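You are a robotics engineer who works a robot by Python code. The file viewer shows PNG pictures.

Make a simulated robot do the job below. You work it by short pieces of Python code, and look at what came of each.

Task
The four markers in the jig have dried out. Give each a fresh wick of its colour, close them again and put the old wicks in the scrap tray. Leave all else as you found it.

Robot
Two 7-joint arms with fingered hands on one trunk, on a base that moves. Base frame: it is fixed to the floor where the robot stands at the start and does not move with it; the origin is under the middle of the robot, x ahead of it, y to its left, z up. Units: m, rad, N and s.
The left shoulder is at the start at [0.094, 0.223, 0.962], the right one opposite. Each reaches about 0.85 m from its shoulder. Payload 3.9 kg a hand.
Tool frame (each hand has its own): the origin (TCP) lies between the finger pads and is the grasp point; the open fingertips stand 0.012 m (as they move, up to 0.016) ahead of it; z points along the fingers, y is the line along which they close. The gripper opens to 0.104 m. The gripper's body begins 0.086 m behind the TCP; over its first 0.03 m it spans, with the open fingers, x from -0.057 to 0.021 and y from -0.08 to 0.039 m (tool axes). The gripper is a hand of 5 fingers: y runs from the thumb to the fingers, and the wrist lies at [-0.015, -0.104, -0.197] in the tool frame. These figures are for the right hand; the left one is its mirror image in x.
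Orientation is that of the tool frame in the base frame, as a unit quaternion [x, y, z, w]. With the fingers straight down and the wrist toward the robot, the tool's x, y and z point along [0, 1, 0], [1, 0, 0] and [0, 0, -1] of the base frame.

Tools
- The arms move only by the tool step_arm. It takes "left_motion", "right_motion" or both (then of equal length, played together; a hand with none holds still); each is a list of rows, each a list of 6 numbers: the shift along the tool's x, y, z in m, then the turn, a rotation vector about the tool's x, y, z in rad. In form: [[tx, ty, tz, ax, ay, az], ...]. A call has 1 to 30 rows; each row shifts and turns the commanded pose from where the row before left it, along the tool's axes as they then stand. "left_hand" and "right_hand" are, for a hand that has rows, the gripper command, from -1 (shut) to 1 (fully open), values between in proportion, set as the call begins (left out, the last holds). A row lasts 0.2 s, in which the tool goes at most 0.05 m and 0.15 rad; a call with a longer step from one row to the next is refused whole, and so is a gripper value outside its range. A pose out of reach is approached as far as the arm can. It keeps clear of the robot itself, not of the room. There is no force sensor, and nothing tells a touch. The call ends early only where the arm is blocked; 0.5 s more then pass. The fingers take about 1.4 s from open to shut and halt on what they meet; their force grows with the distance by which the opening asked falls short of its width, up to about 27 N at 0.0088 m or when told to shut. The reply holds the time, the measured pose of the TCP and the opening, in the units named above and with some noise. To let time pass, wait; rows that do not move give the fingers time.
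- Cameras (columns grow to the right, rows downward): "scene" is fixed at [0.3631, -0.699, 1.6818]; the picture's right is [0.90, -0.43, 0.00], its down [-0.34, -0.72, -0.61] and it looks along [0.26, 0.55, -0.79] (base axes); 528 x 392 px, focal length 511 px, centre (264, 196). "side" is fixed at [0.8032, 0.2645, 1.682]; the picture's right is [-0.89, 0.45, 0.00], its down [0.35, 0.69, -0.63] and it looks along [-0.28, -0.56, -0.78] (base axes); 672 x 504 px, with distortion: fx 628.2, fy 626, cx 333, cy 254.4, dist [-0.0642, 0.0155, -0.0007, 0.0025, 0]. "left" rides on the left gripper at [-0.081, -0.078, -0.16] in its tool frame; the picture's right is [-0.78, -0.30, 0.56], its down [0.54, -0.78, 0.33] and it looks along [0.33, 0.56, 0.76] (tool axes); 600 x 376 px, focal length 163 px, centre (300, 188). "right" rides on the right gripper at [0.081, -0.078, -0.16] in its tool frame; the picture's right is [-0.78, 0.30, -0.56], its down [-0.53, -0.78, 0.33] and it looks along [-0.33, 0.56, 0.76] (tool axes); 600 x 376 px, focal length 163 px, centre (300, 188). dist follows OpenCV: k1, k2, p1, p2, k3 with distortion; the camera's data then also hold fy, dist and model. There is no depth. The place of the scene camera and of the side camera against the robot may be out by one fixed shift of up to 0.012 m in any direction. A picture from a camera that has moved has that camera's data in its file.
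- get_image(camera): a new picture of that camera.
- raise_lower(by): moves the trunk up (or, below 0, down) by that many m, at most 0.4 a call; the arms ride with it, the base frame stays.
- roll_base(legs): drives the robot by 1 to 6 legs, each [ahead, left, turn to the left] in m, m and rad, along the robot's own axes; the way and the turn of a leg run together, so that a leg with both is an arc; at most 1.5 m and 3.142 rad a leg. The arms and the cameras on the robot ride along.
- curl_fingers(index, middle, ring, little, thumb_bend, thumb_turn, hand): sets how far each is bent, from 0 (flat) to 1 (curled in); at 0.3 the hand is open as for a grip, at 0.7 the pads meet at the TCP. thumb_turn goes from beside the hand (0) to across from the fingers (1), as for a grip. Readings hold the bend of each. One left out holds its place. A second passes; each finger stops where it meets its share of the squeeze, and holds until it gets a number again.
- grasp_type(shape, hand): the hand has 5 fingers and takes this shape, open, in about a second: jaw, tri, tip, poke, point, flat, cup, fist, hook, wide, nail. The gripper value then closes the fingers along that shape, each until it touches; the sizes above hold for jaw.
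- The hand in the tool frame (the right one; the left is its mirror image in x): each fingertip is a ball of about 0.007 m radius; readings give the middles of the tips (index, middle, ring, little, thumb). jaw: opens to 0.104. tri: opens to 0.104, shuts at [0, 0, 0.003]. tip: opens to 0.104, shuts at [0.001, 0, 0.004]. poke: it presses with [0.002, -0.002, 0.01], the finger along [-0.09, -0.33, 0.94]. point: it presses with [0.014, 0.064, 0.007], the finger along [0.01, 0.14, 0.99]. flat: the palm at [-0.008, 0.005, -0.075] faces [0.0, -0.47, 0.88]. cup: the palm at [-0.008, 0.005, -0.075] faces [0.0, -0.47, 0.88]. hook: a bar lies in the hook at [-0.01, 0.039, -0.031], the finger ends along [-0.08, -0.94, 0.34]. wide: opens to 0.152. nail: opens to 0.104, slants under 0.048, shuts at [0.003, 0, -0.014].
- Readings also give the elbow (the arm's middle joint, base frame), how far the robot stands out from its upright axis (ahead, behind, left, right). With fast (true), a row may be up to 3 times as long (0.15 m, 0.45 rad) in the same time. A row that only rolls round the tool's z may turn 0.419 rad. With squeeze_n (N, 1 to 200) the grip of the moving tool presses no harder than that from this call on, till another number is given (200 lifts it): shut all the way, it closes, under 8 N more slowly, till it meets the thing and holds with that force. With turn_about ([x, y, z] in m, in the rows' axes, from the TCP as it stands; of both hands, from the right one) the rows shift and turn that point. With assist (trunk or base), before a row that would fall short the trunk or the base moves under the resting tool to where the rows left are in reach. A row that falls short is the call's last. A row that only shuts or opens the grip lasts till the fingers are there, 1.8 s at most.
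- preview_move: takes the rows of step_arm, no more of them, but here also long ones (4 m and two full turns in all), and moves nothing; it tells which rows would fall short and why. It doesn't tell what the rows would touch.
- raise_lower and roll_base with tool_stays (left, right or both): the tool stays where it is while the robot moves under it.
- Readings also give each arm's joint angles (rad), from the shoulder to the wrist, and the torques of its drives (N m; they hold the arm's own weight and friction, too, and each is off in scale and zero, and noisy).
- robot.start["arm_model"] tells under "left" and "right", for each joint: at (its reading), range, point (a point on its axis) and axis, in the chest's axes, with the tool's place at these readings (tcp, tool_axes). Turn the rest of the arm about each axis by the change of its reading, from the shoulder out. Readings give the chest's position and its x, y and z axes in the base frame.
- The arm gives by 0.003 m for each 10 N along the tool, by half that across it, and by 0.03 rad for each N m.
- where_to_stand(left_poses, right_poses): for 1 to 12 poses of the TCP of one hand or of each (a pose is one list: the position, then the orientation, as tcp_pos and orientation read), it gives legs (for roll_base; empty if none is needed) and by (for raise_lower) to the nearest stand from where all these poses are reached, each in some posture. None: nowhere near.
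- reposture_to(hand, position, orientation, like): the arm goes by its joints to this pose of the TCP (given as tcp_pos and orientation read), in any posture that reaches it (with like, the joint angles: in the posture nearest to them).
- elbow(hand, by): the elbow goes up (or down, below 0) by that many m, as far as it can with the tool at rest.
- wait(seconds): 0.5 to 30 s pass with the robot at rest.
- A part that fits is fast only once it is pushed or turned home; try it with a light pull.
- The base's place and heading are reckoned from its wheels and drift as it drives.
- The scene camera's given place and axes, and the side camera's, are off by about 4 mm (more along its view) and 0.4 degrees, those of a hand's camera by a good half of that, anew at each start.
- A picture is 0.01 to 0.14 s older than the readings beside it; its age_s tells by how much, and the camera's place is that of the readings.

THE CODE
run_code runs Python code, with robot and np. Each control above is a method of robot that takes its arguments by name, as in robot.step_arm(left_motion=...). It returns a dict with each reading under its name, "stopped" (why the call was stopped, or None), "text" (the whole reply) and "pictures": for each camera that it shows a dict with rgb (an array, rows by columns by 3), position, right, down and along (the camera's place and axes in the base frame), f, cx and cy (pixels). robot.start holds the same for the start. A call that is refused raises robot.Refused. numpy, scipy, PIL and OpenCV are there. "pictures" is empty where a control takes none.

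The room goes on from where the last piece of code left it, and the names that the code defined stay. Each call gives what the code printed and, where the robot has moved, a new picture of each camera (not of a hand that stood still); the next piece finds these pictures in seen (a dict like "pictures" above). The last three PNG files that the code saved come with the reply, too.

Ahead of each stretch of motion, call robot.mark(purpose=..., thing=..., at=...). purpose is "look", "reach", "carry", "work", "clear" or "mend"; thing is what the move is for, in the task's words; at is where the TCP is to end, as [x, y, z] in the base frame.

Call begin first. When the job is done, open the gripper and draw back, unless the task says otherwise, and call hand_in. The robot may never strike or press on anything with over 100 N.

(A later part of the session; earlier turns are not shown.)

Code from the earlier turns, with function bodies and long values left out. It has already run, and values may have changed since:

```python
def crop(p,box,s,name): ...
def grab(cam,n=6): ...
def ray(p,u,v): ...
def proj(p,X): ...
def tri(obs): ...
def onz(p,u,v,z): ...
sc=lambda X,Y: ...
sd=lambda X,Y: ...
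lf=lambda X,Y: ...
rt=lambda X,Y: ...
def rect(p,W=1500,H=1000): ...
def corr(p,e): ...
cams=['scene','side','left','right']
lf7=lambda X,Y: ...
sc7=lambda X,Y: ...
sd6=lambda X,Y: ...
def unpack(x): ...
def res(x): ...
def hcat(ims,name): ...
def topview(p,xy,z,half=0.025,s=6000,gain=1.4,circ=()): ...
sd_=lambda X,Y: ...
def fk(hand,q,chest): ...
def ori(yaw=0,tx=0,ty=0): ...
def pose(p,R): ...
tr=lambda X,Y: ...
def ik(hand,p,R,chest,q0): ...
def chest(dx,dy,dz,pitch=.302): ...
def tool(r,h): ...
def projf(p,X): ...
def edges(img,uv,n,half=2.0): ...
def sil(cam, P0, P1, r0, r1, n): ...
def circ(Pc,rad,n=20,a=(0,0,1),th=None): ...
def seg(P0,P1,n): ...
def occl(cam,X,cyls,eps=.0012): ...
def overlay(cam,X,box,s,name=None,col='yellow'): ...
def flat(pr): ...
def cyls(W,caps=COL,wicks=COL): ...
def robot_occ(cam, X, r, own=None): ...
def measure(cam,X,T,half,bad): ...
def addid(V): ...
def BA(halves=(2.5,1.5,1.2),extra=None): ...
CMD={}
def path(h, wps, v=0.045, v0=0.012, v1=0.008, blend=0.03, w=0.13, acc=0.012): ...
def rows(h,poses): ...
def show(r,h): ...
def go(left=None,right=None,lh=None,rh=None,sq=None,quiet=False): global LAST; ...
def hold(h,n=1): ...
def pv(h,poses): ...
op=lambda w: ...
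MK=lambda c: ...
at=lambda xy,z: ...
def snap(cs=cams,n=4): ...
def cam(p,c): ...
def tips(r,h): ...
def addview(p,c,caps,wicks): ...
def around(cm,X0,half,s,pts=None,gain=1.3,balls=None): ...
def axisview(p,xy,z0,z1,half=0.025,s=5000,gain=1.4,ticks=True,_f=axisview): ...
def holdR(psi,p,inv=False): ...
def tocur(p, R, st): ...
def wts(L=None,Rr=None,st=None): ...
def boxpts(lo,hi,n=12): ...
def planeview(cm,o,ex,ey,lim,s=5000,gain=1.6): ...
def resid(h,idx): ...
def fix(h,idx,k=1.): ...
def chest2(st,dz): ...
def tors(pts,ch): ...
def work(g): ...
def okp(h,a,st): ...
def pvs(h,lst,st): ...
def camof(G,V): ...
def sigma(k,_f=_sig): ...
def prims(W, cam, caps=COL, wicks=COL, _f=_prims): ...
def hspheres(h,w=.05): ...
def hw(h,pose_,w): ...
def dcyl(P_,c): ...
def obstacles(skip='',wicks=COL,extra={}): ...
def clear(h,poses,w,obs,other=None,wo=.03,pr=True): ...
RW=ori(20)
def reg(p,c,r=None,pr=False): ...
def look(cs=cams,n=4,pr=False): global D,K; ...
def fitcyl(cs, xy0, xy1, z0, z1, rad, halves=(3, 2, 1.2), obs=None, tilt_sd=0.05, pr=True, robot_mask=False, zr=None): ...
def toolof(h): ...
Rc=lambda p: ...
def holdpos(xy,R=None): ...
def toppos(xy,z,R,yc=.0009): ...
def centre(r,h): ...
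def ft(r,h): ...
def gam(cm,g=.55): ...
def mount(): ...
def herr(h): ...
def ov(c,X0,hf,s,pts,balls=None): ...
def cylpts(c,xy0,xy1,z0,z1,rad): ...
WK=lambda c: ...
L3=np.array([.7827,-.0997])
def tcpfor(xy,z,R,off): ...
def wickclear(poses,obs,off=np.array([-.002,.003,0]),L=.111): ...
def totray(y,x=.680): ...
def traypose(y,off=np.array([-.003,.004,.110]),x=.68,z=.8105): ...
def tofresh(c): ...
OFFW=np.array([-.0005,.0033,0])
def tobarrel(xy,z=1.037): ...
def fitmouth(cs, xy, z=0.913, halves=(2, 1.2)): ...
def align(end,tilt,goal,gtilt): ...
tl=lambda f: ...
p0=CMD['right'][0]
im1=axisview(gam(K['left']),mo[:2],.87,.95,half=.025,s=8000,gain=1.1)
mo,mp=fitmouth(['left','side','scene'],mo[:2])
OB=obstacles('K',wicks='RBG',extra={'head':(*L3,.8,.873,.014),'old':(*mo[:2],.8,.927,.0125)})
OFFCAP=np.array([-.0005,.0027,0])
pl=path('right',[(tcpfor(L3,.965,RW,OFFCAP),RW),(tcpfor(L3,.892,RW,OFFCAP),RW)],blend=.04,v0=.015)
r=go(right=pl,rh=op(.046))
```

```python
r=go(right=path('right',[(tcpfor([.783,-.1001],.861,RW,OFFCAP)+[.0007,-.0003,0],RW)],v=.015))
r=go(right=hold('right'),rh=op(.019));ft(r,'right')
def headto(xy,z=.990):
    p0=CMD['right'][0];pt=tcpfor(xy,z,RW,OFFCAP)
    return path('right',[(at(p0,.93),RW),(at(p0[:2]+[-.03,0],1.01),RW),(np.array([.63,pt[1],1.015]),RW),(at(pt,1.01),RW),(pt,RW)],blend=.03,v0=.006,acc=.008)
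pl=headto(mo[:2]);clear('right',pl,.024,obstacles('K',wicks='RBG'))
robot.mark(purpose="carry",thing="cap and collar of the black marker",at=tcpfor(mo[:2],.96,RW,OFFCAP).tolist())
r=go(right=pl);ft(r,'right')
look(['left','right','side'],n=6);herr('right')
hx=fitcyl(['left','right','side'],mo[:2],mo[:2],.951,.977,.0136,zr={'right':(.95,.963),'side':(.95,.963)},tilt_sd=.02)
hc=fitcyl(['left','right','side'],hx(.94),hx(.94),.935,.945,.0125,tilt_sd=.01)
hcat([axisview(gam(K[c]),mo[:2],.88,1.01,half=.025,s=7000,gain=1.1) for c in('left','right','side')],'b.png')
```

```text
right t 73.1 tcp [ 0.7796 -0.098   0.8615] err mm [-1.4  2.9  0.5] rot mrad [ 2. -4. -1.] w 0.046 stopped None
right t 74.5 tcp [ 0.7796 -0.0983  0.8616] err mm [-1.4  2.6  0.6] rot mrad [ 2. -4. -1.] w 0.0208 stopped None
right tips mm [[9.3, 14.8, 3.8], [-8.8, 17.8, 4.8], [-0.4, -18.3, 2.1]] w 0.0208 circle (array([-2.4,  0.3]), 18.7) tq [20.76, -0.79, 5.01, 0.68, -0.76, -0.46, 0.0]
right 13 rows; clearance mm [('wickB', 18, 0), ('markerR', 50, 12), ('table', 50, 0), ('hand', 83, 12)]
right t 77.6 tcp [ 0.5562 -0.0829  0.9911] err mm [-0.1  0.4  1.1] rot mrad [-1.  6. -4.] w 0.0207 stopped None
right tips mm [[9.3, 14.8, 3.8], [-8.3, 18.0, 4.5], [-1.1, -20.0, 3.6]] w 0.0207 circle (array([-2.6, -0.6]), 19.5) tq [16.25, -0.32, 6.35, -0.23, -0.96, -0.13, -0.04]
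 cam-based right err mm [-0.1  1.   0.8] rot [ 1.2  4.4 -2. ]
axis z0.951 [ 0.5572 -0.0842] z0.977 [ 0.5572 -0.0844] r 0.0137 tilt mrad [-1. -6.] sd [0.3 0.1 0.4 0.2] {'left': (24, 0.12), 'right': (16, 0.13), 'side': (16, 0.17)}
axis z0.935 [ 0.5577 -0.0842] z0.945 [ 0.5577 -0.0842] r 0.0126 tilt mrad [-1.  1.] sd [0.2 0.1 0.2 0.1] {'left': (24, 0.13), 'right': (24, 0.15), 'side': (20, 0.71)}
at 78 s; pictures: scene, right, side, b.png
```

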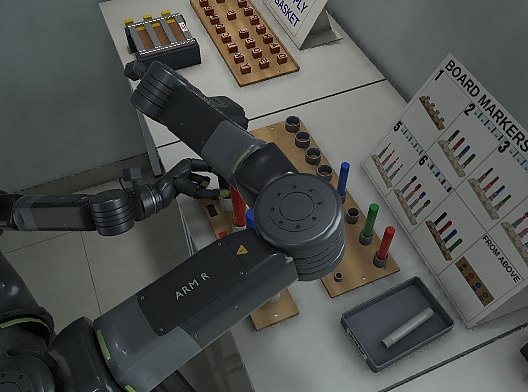

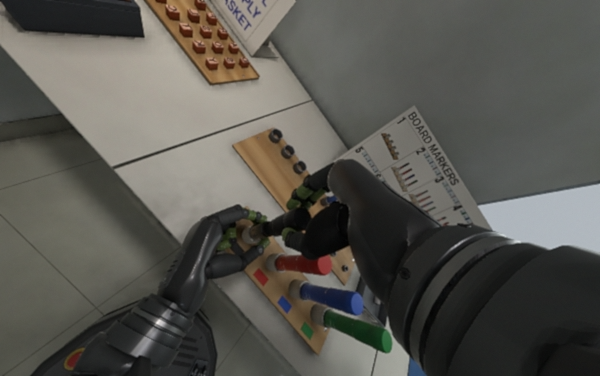

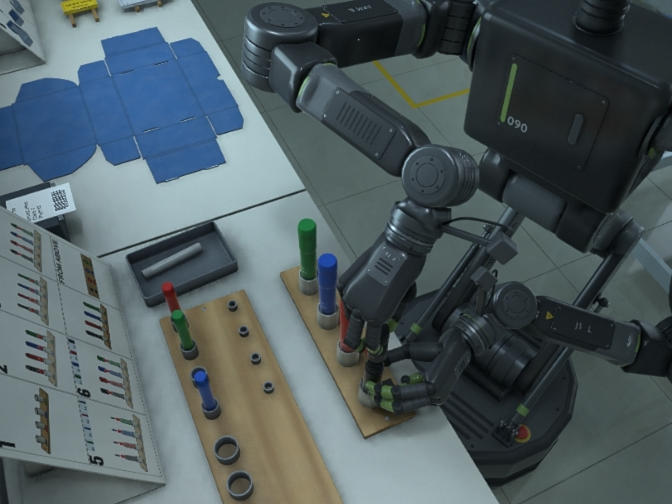

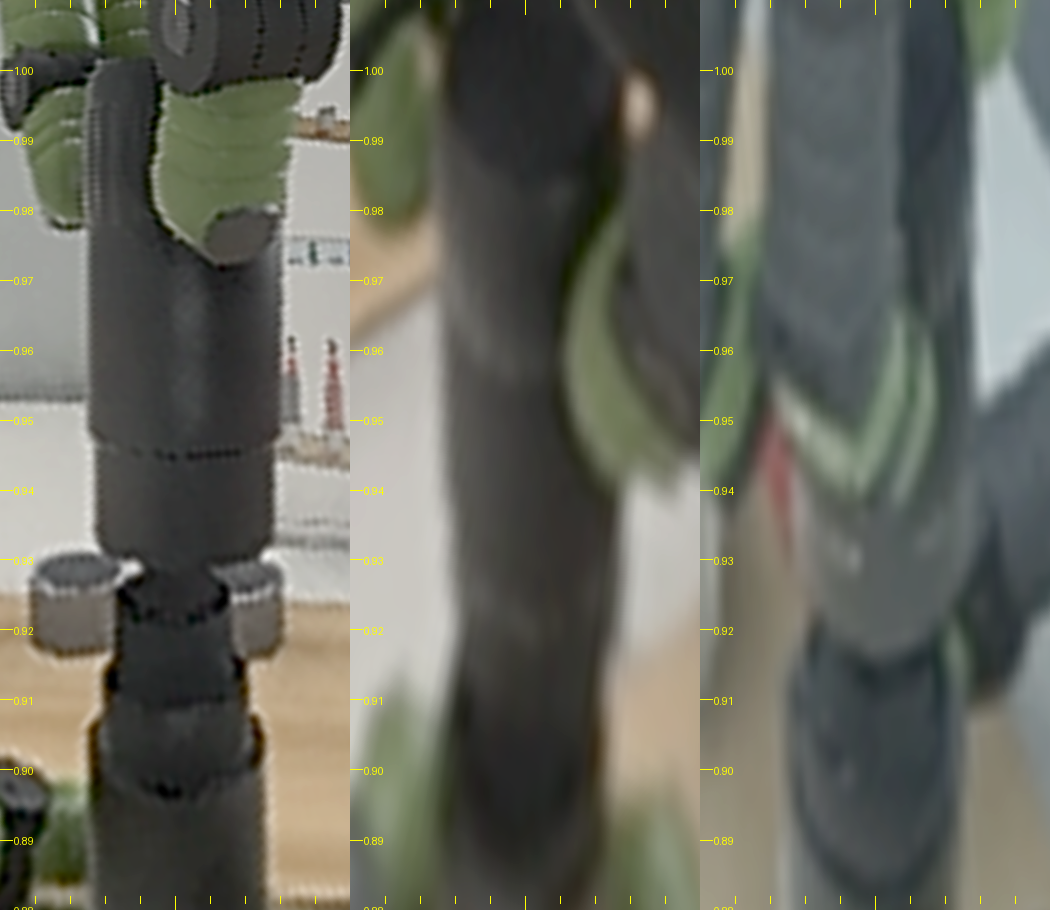

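```python
p0=CMD['right'][0]+[.0015,.0014,0]
robot.mark(purpose="work",thing="cap and collar of the black marker, onto the barrel",at=at(p0,.96).tolist())
r=go(right=path('right',[(p0-[0,0,.003],None),(p0-[0,0,.0155],None)],v=.005,v0=.002,v1=.003,blend=.001,acc=.001));ft(r,'right')
look(['left','right','side'],n=6)
hx=fitcyl(['left','right','side'],mo[:2],mo[:2],.936,.961,.0136,zr={'right':(.935,.948),'side':(.935,.948)},tilt_sd=.02)
hc=fitcyl(['left','right','side'],hx(.92),hx(.92),.919,.929,.0125,tilt_sd=.01)
bx=fitcyl(['left','right','side'],mo[:2],mo[:2],.88,.90,.0123,tilt_sd=.01)
hcat([axisview(gam(K[c]),mo[:2],.87,.97,half=.025,s=8000,gain=1.1) for c in('left','right','side')],'b.png')
```

```text
right t 79.3 tcp [ 0.5576 -0.0817  0.9747] err mm [-0.2  0.2  0.2] rot mrad [-1.  6. -4.] w 0.0206 stopped None
right tips mm [[9.3, 14.8, 3.8], [-8.8, 17.2, 4.3], [0.3, -19.9, 3.5]] w 0.0206 circle (array([-2. , -0.8]), 19.2) tq [16.48, -0.26, 6.24, 0.14, -1.06, -0.04, -0.02]
axis z0.936 [ 0.5602 -0.0827] z0.961 [ 0.5601 -0.083 ] r 0.0137 tilt mrad [-6. -9.] sd [0.2 0.1 0.4 0.2] {'left': (24, 0.11), 'right': (15, 0.11), 'side': (14, 0.17)}
axis z0.919 [ 0.5578 -0.0817] z0.929 [ 0.5579 -0.0817] r 0.0125 tilt mrad [ 1. -0.] sd [0.2 0.1 0.2 0.1] {'left': (24, 0.64), 'right': (24, 0.16), 'side': (23, 0.3)}
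axis z0.880 [ 0.5591 -0.0831] z0.900 [ 0.5591 -0.083 ] r 0.0124 tilt mrad [-1.  4.] sd [0.3 0.2 0.3 0.2] {'left': (24, 0.43), 'right': (17, 0.76), 'side': (24, 0.45)}
at 79 s; pictures: scene, right, side, b.png
```

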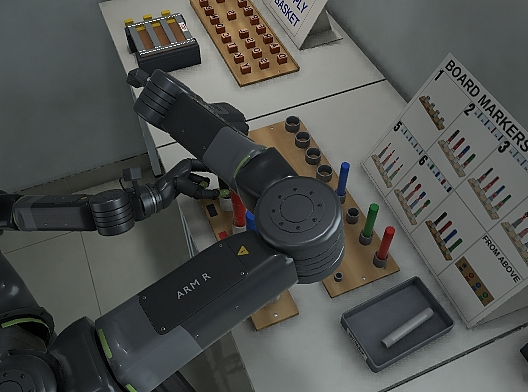

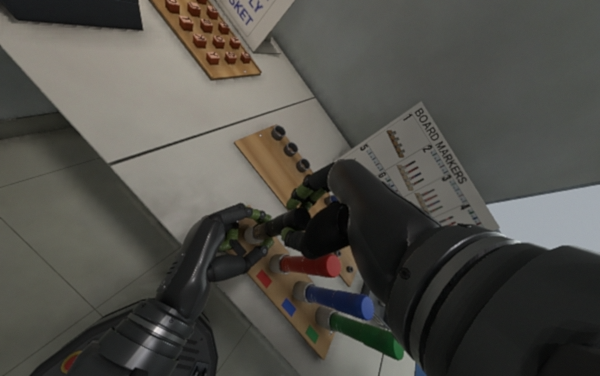

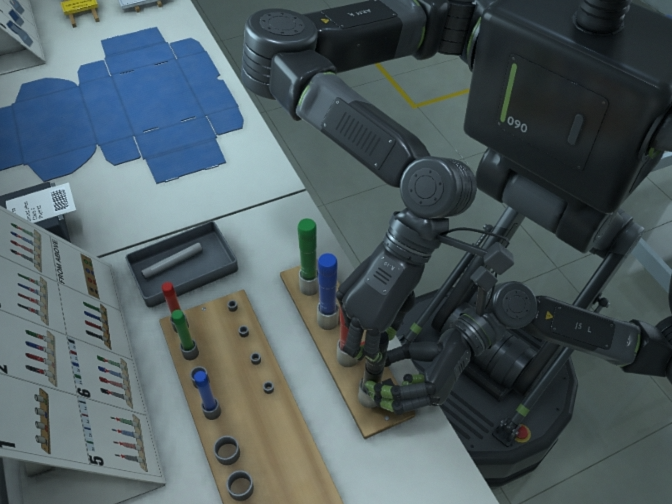

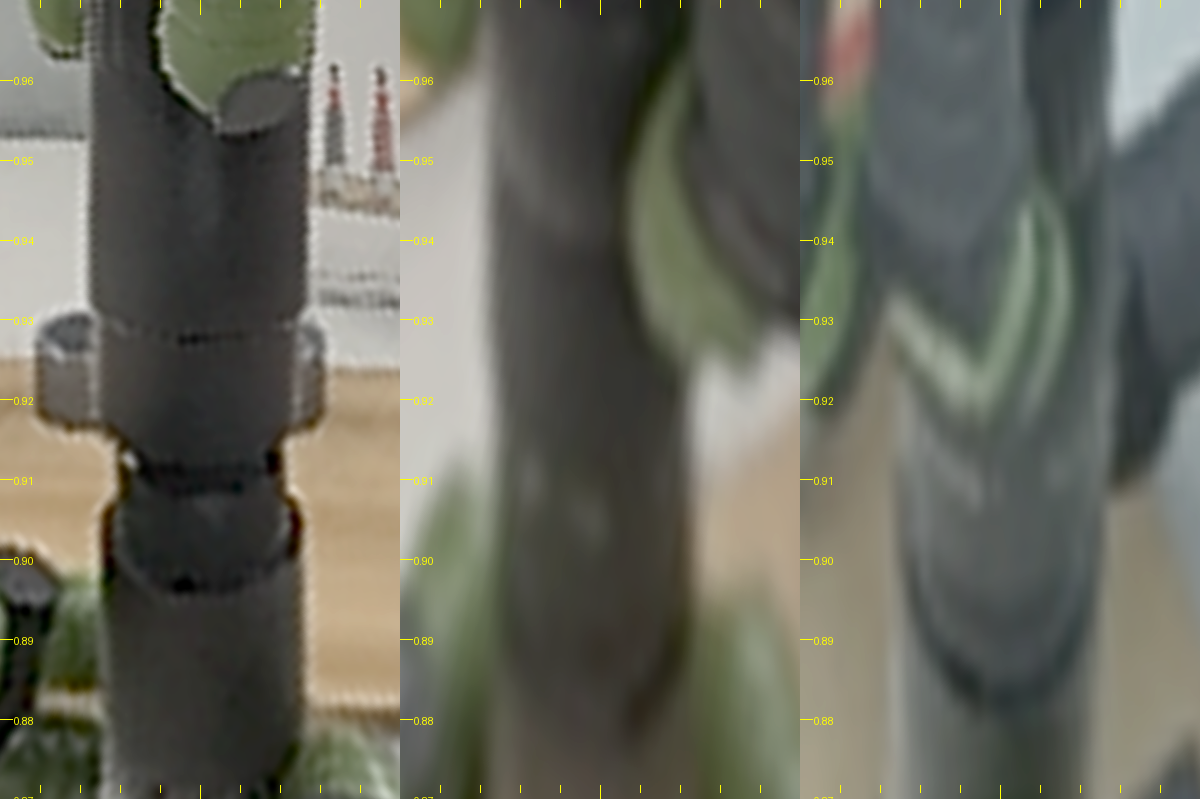

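```python
p0=CMD['right'][0].copy()
r=go(right=path('right',[(at(p0,.961),None)],v=.004,v0=.003,v1=.003));ft(r,'right')
look(['left']);im0=axisview(gam(K['left']),mo[:2],.87,.99,half=.025,s=8000,gain=1.1)
r=go(right=path('right',[(at(p0,.954),None)],v=.003,v0=.003,v1=.003));ft(r,'right');ft(r,'left')
look(['left','right','side'],n=6)
hcat([im0]+[axisview(gam(K[c]),mo[:2],.87,.99,half=.025,s=8000,gain=1.1) for c in('left','side')],'b.png')
```

```text
right t 80.4 tcp [ 0.5576 -0.0803  0.9623] err mm [-0.2  1.6  1.3] rot mrad [-1.  6. -4.] w 0.0209 stopped None
right tips mm [[9.3, 14.8, 3.8], [-8.7, 17.9, 3.4], [0.3, -19.9, 3.5]] w 0.0209 circle (array([-2.6, -0.6]), 19.5) tq [15.92, -0.43, 5.55, -0.01, -0.84, -0.03, -0.06]
right t 81.5 tcp [ 0.5567 -0.0805  0.9584] err mm [-1.1  1.4  4.4] rot mrad [ 3. -2.  1.] w 0.0213 stopped None
right tips mm [[9.7, 13.7, 3.5], [-9.0, 17.2, 4.0], [-1.1, -20.2, 2.6]] w 0.0213 circle (array([-2.7, -1. ]), 19.3) tq [13.06, 0.52, 3.78, 0.41, -0.43, -0.02, 0.01]
left tips mm [[-8.6, 14.6, 4.1], [8.2, 14.8, 4.0], [0.5, -20.8, 2.9]] w 0.0198 circle  tq [4.9, 0.41, 3.6, 4.73, -1.03, 0.5, 0.06]
at 82 s; pictures: scene, right, side, b.png
```

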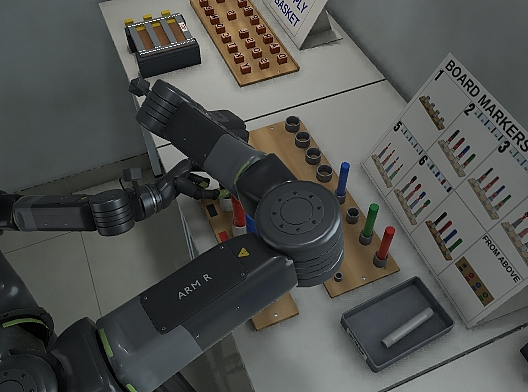

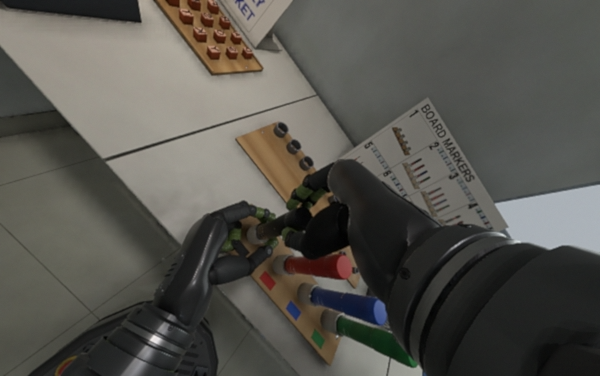

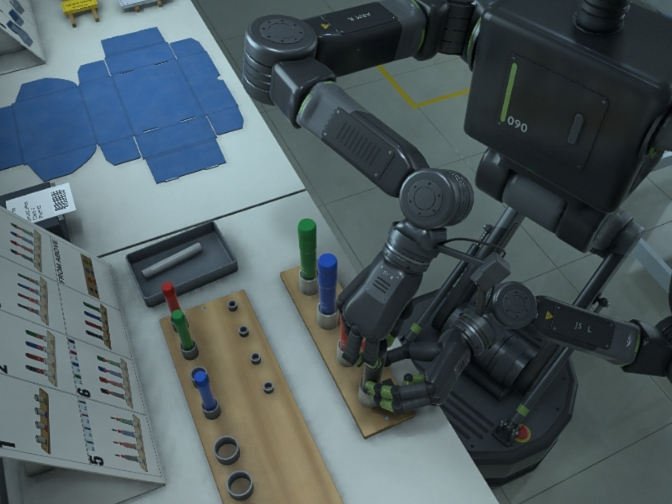

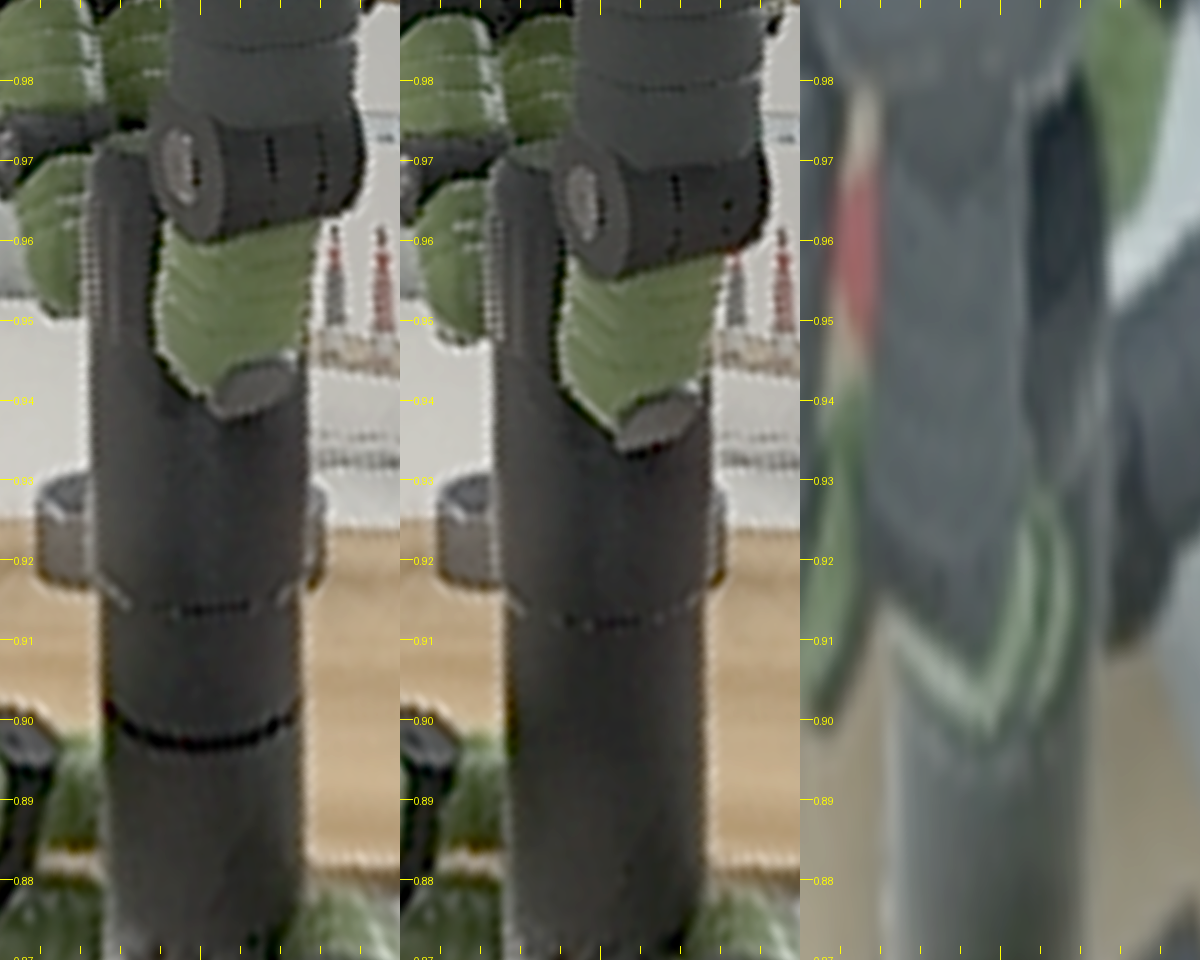

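```python
r=go(right=path('right',[(at(p0,.962),None)],v=.003,v0=.003,v1=.002));ft(r,'right');ft(r,'left')
look(['left','right','side'],n=6)
hcat([axisview(gam(K[c]),mo[:2],.87,.99,half=.025,s=8000,gain=1.1) for c in('left','side')],'b.png')
```

```text
right t 82.7 tcp [ 0.559  -0.0822  0.9614] err mm [ 1.2 -0.3 -0.6] rot mrad [ 2.  3. -1.] w 0.021 stopped None
right tips mm [[9.7, 13.7, 3.5], [-9.2, 17.7, 4.0], [-1.1, -20.2, 2.6]] w 0.021 circle (array([-3.3, -0.8]), 19.5) tq [16.79, 0.48, 6.35, 0.05, -1.14, -0.14, -0.02]
left tips mm [[-9.4, 14.5, 5.7], [8.2, 14.8, 4.0], [-1.7, -20.7, 3.1]] w 0.0196 circle  tq [4.84, 0.89, 3.91, 5.24, -1.07, 0.66, 0.05]
at 83 s; pictures: scene, right, side, b.png
```

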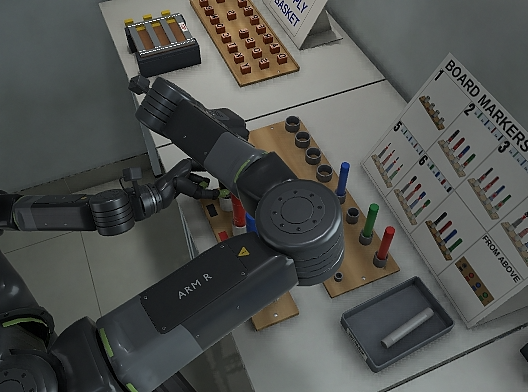

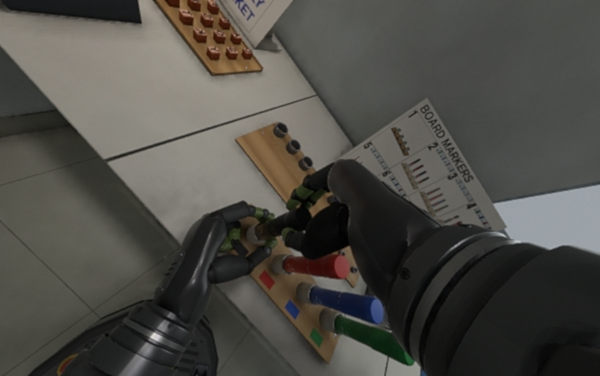

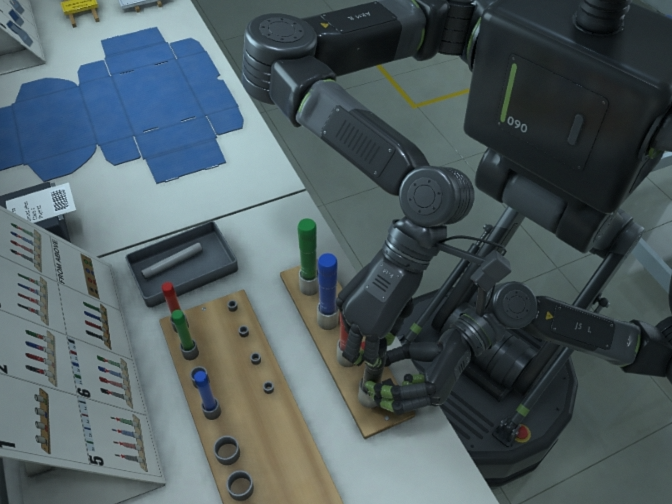

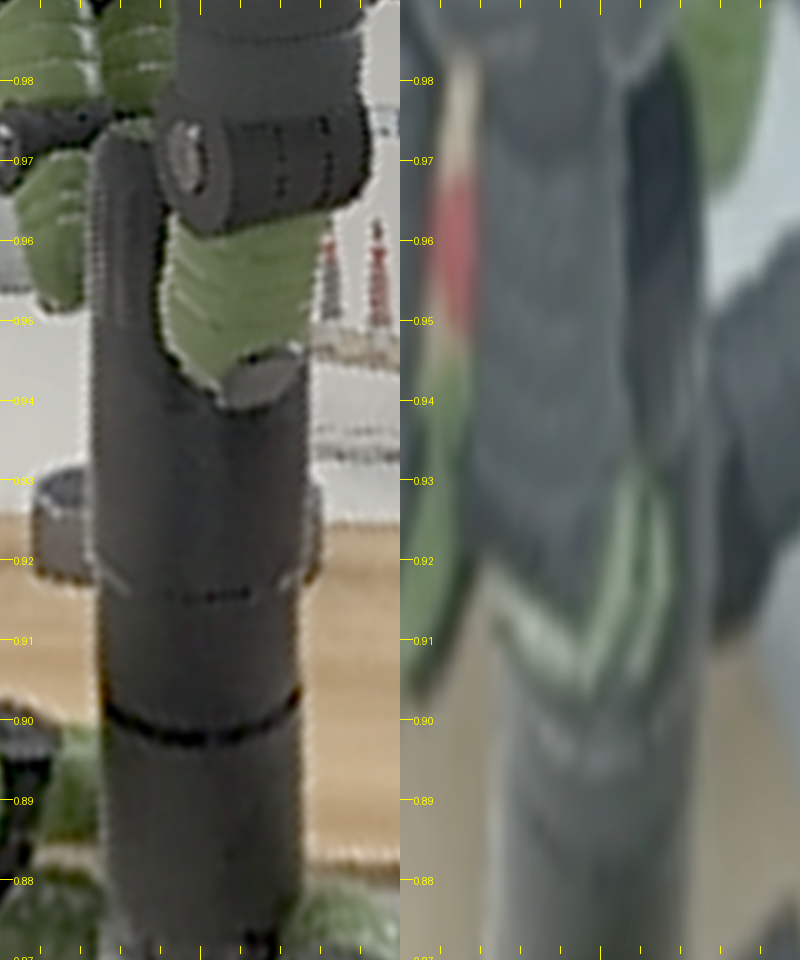

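```python
robot.mark(purpose="mend",thing="collar of the black marker, pressed home again",at=at(p0,.952).tolist())
r=go(right=path('right',[(at(p0,.974),None)],v=.006,v0=.004,v1=.003));ft(r,'right')
look(['left']);im0=axisview(gam(K['left']),mo[:2],.87,.99,half=.025,s=8000,gain=1.1)
r=go(right=path('right',[(at(p0,.949),None)],v=.004,v0=.003,v1=.003));ft(r,'right');ft(r,'left')
look(['left','right','side'],n=6);herr('right')
hcat([im0]+[axisview(gam(K[c]),mo[:2],.87,.99,half=.025,s=8000,gain=1.1) for c in('left','side')],'b.png')
```

```text
right t 83.8 tcp [ 0.5566 -0.0805  0.9737] err mm [-1.2  1.4 -0.3] rot mrad [ 3.  0. -1.] w 0.0213 stopped None
right tips mm [[8.9, 15.1, 4.2], [-9.2, 17.7, 4.0], [-1.1, -20.2, 2.6]] w 0.0213 circle (array([-2.6, -0.7]), 19.6) tq [16.34, 0.03, 6.38, 0.08, -1.12, -0.05, 0.01]
right t 85.8 tcp [ 0.5583 -0.082   0.9521] err mm [ 0.5 -0.1  3.1] rot mrad [ 3.  0. -4.] w 0.0212 stopped None
right tips mm [[7.0, 14.3, 3.6], [-8.9, 16.7, 3.7], [-0.1, -18.9, 3.2]] w 0.0212 circle (array([-3.4, -0.8]), 18.4) tq [13.83, -0.67, 4.32, 0.16, -0.49, -0.05, -0.08]
left tips mm [[-9.4, 15.0, 3.9], [9.7, 14.7, 4.3], [-1.3, -21.3, 3.0]] w 0.0197 circle  tq [4.93, -0.34, 3.45, 5.01, -0.99, 0.43, 0.06]
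 cam-based right err mm [0.1 1.1 2.8] rot [ 4.   0.1 -2.2]
at 86 s; pictures: scene, right, side, b.png
```

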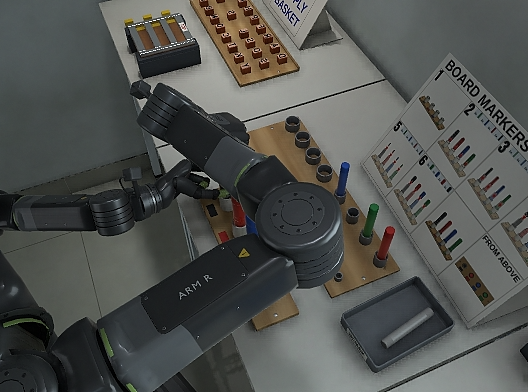

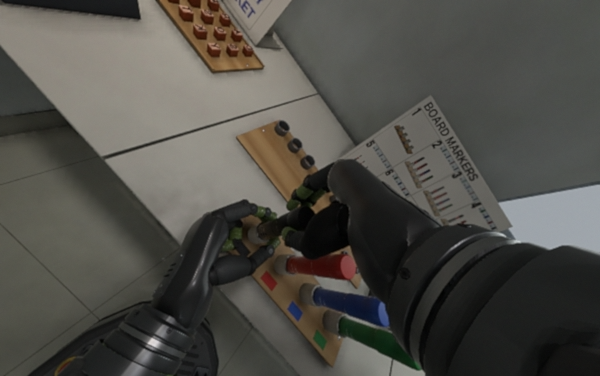

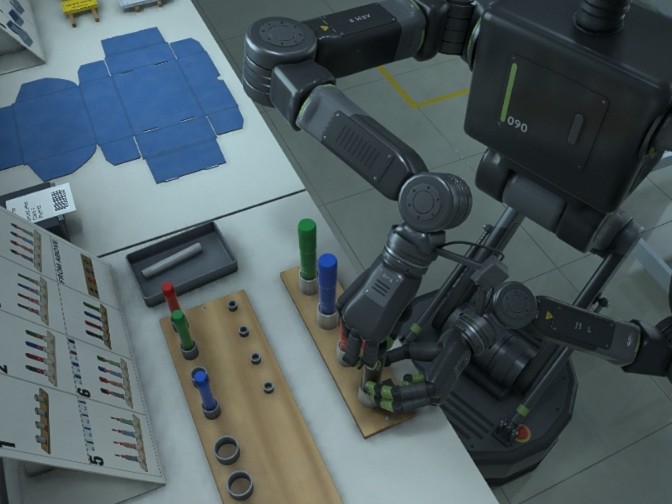

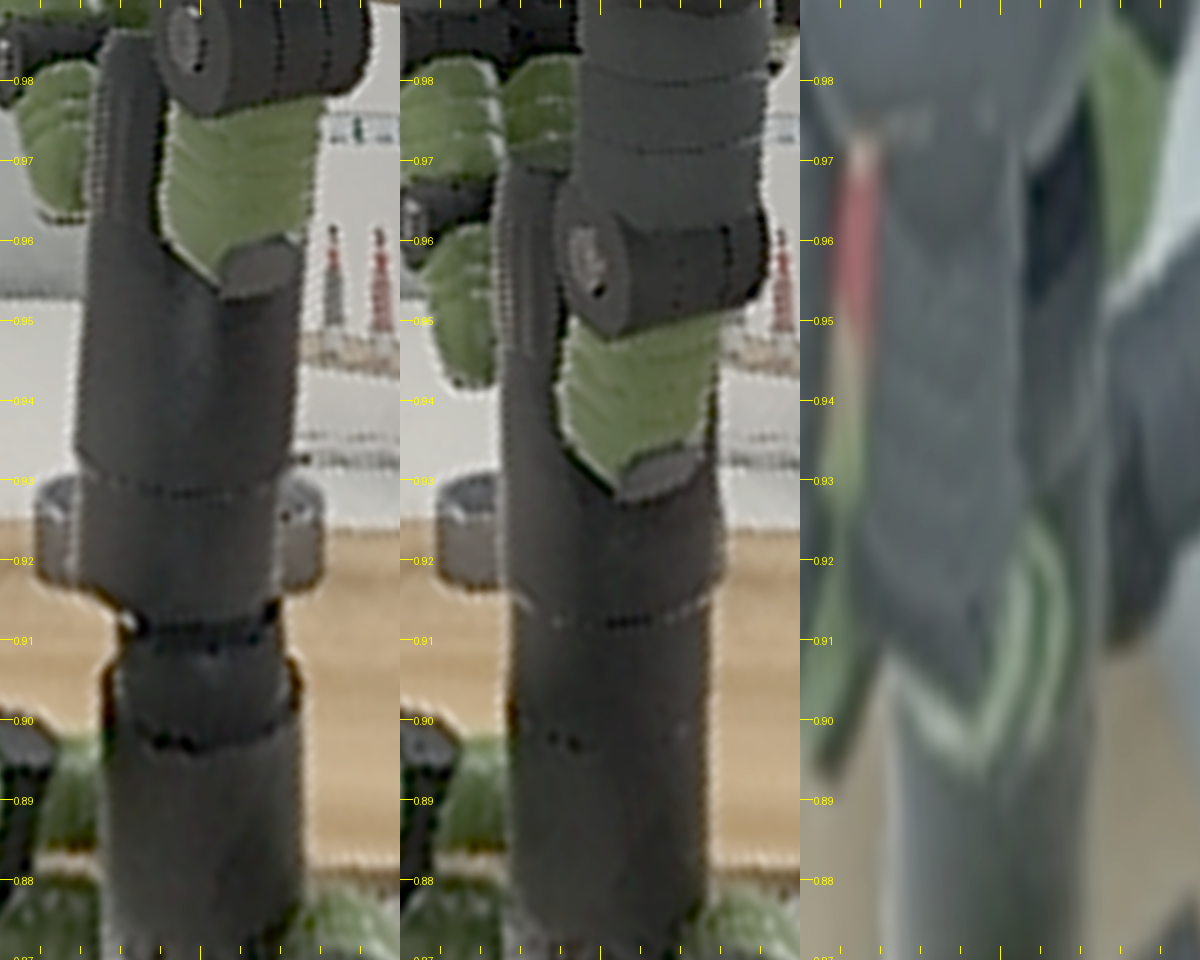

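```python
robot.mark(purpose="work",thing="collar of the black marker, light pull",at=at(p0,.9532).tolist())
r=go(right=path('right',[(at(p0,.9532),None)],v=.002,v0=.002,v1=.002));ft(r,'right');ft(r,'left')
look(['left','right','side'],n=8);herr('right')
hcat([axisview(gam(K[c]),mo[:2],.87,.99,half=.025,s=8000,gain=1.1) for c in('left','side')]+[axisview(gam(K['left']),MK('R'),.87,.99,half=.025,s=8000,gain=1.1)],'b.png')
```

```text
right t 86.9 tcp [ 0.5573 -0.0815  0.9524] err mm [-0.5  0.4 -0.8] rot mrad [ 1.  4. -1.] w 0.0203 stopped None
right tips mm [[9.7, 13.6, 4.3], [-7.4, 17.3, 4.2], [-0.1, -19.5, 2.5]] w 0.0203 circle (array([-2.4, -0.8]), 18.8) tq [16.59, 0.41, 6.08, 0.25, -1.07, -0.07, 0.01]
left tips mm [[-9.4, 15.0, 3.9], [8.5, 15.4, 3.3], [-1.1, -19.8, 3.1]] w 0.0182 circle  tq [5.01, 0.92, 3.58, 4.68, -1.14, 0.54, 0.01]
 cam-based right err mm [-0.6  1.2 -0. ] rot [ 2.1  0.5 -2.4]
at 87 s; pictures: scene, side, b.png
```

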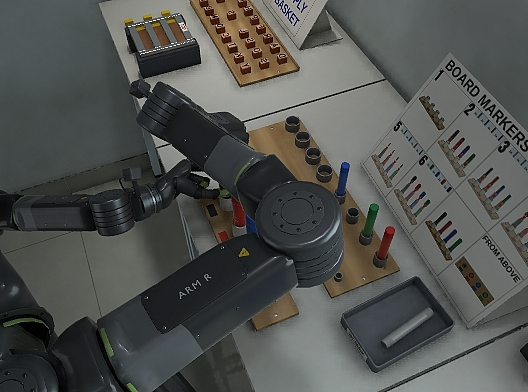

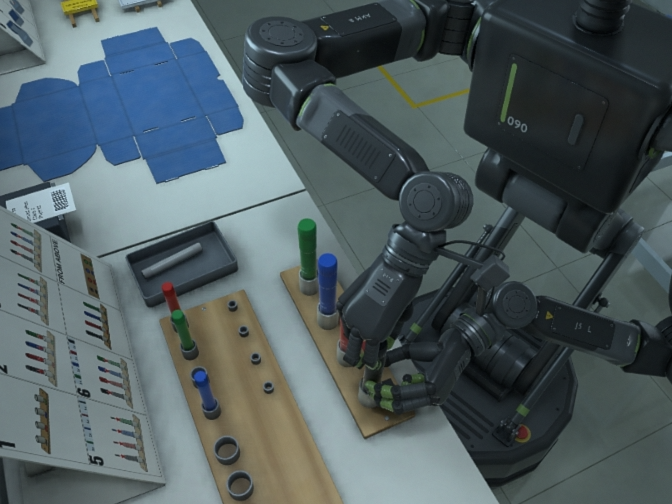

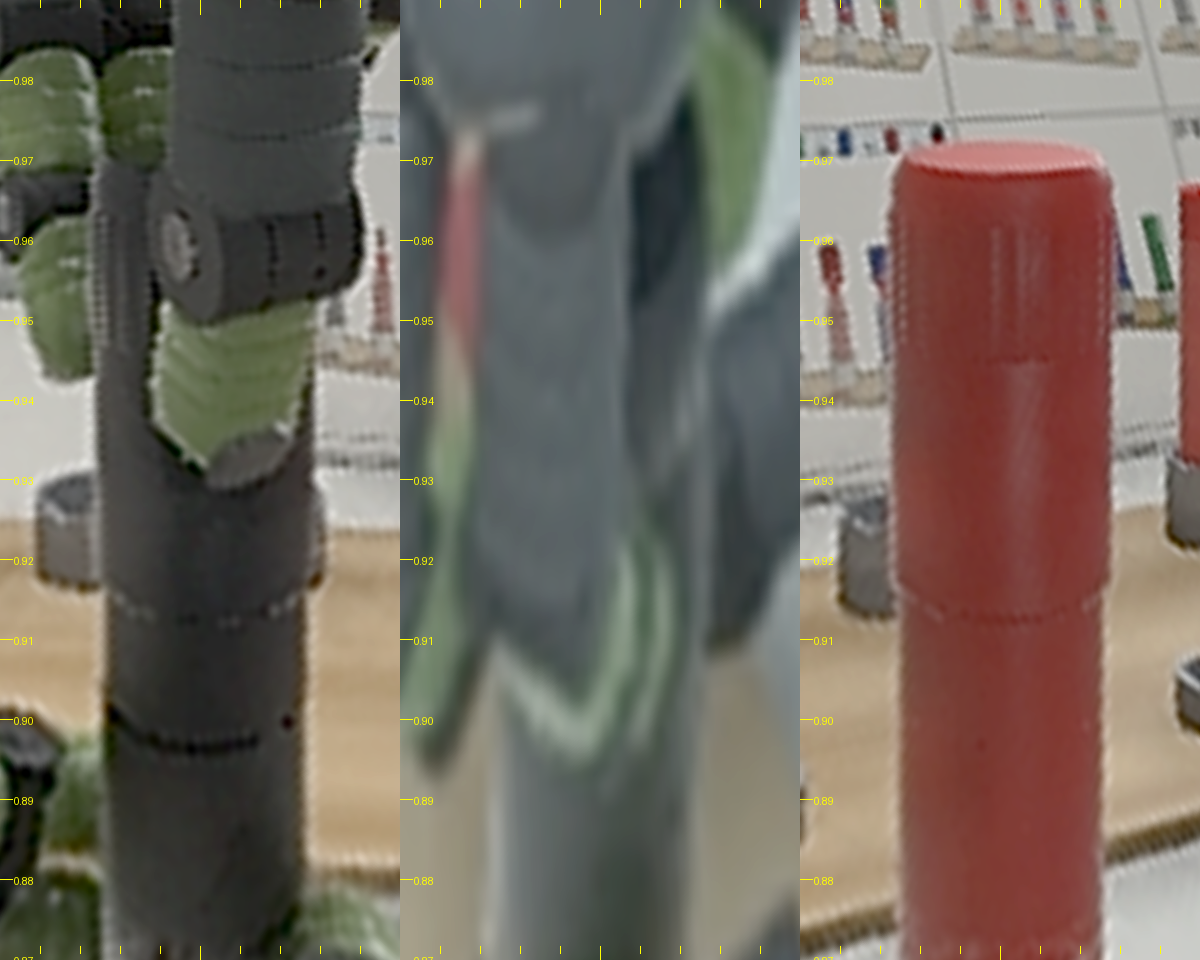

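```python
robot.mark(purpose="work",thing="collar of the black marker, pressed home",at=at(p0,.944).tolist())
r=go(right=hold('right',2)+path('right',[(at(p0,.9425),None)],v=.003,v0=.003,v1=.003),rh=op(.0135));ft(r,'right');ft(r,'left')
look(['left','right','side'],n=6);herr('right')
hcat([axisview(gam(K[c]),mo[:2],.87,.99,half=.025,s=8000,gain=1.1) for c in('left','side')],'b.png')
```

```text
right t 88.7 tcp [ 0.5576 -0.0808  0.9512] err mm [-0.2  1.1  8.7] rot mrad [ 8. -3. -4.] w 0.0182 stopped None
right tips mm [[9.3, 11.7, 3.8], [-8.6, 16.8, 2.7], [-0.1, -18.0, 1.7]] w 0.0182 circle (array([-3.8, -0.5]), 17.9) tq [10.52, 0.11, 1.87, 0.74, 1.05, 0.11, -0.13]
left tips mm [[-8.6, 15.7, 4.0], [9.1, 15.6, 4.5], [-1.1, -19.8, 3.1]] w 0.0192 circle  tq [4.92, 0.03, 3.73, 5.7, -1.11, 0.56, 0.13]
 cam-based right err mm [0.1 1.3 8.1] rot [10.1 -4.8 -2.1]
at 89 s; pictures: scene, side, b.png
```

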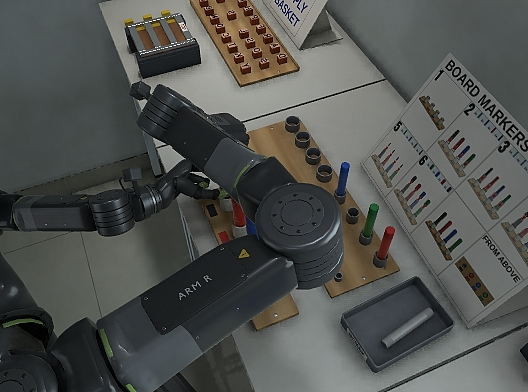

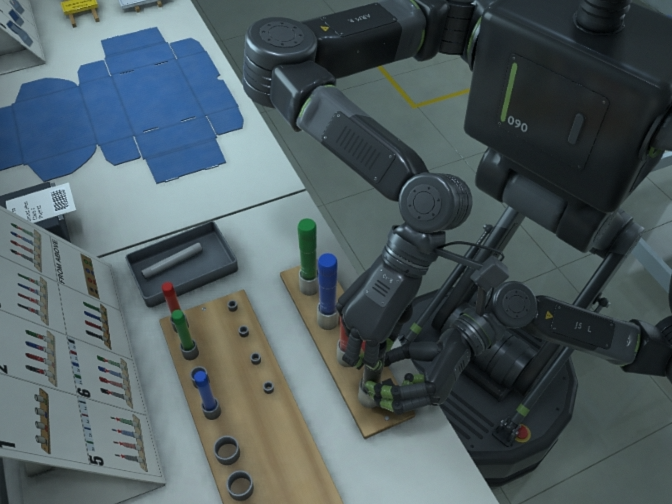

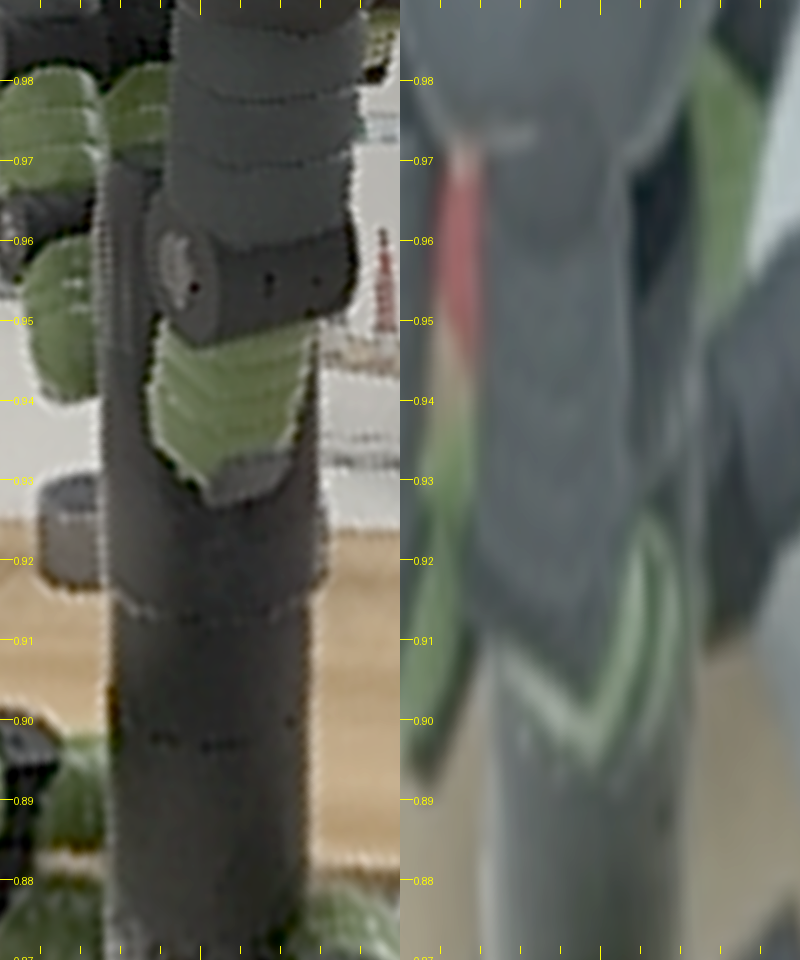

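```python
r=go(right=path('right',[(at(p0,.9512),None)],v=.003,v0=.003,v1=.002),rh=op(.018));ft(r,'right');ft(r,'left')
look(['left','right','side'],n=8);herr('right')
hcat([axisview(gam(K[c]),mo[:2],.87,.99,half=.025,s=8000,gain=1.1) for c in('left','side','right')],'b.png')
```

```text
right t 89.8 tcp [ 0.5567 -0.0833  0.9513] err mm [-1.1 -1.4  0.1] rot mrad [ 1.  2. -1.] w 0.0197 stopped None
right tips mm [[9.3, 11.7, 3.8], [-9.4, 17.1, 4.2], [-0.6, -20.0, 2.4]] w 0.0197 circle (array([-4.6, -1.4]), 19.1) tq [16.67, -0.62, 6.17, 0.08, -1.08, -0.05, 0.02]
left tips mm [[-8.6, 14.3, 4.3], [7.9, 14.8, 3.6], [-0.9, -21.5, 3.9]] w 0.0185 circle  tq [4.93, 0.8, 3.7, 4.44, -0.96, 0.6, 0.07]
 cam-based right err mm [-0.9  0.8 -0.8] rot [ 0.4  1.5 -2.4]
at 90 s; pictures: scene, side, b.png
```

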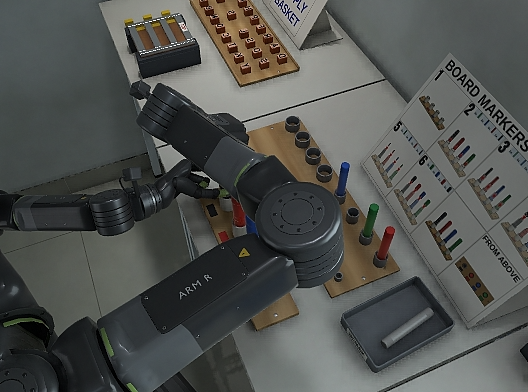

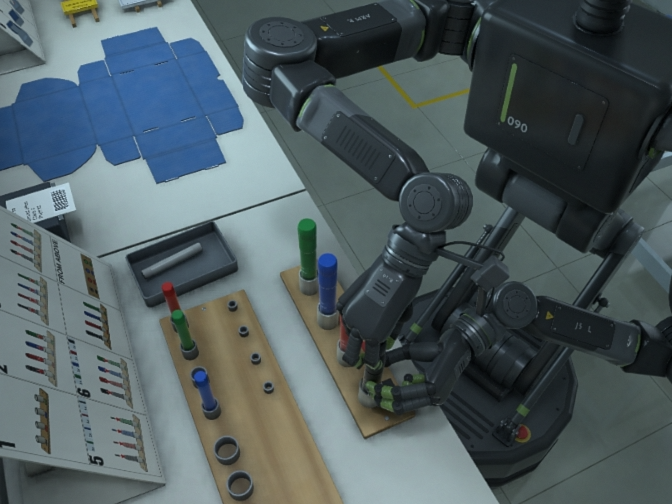

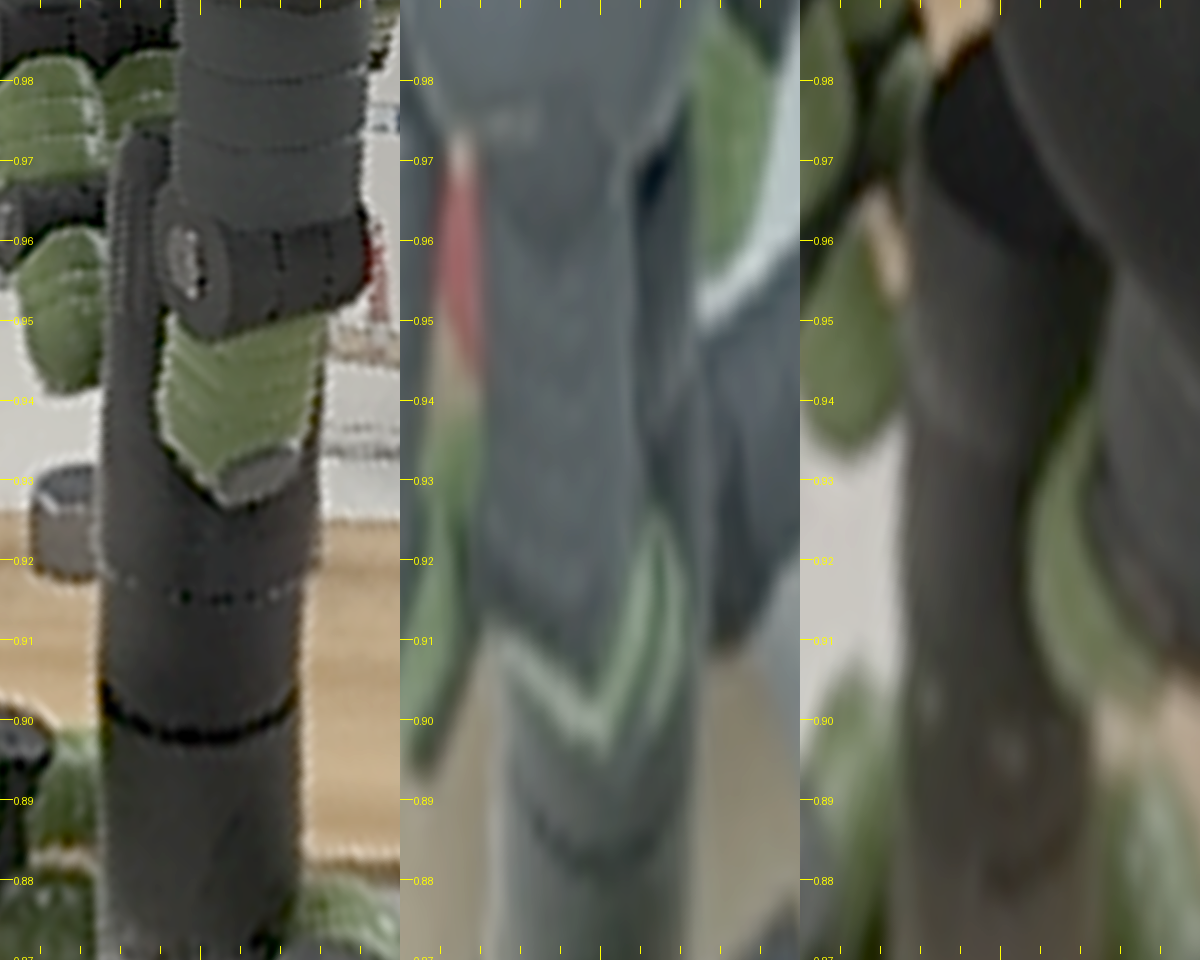

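```python
robot.mark(purpose="mend",thing="collar of the black marker, not yet fast",at=at(p0,.96).tolist())
r=go(right=hold('right'),rh=op(.04))
look(['left','right','side'],n=8);herr('right')
hx=fitcyl(['left','right','side'],mo[:2],mo[:2],.92,.945,.0136,zr={'left':(.918,.928),'side':(.925,.96),'right':(.925,.96)},tilt_sd=.02)
hcat([axisview(gam(K[c]),mo[:2],.87,.99,half=.025,s=8000,gain=1.1) for c in('left','side','right')],'b.png')
```

```text
right t 91.0 tcp [ 0.5567 -0.0832  0.9513] err mm [-1.1 -1.3  0.1] rot mrad [ 1.  2. -1.] w 0.0426 stopped None
 cam-based right err mm [-0.9  1.  -0.7] rot [ 1.   1.5 -1.8]
axis z0.920 [ 0.5604 -0.0837] z0.945 [ 0.5603 -0.0833] r 0.0140 tilt mrad [-4. 19.] sd [0.6 0.1 0.4 0.2] {'left': (22, 0.3), 'right': (24, 0.16), 'side': (4, 0.46)}
at 91 s; pictures: scene, right, side, b.png
```

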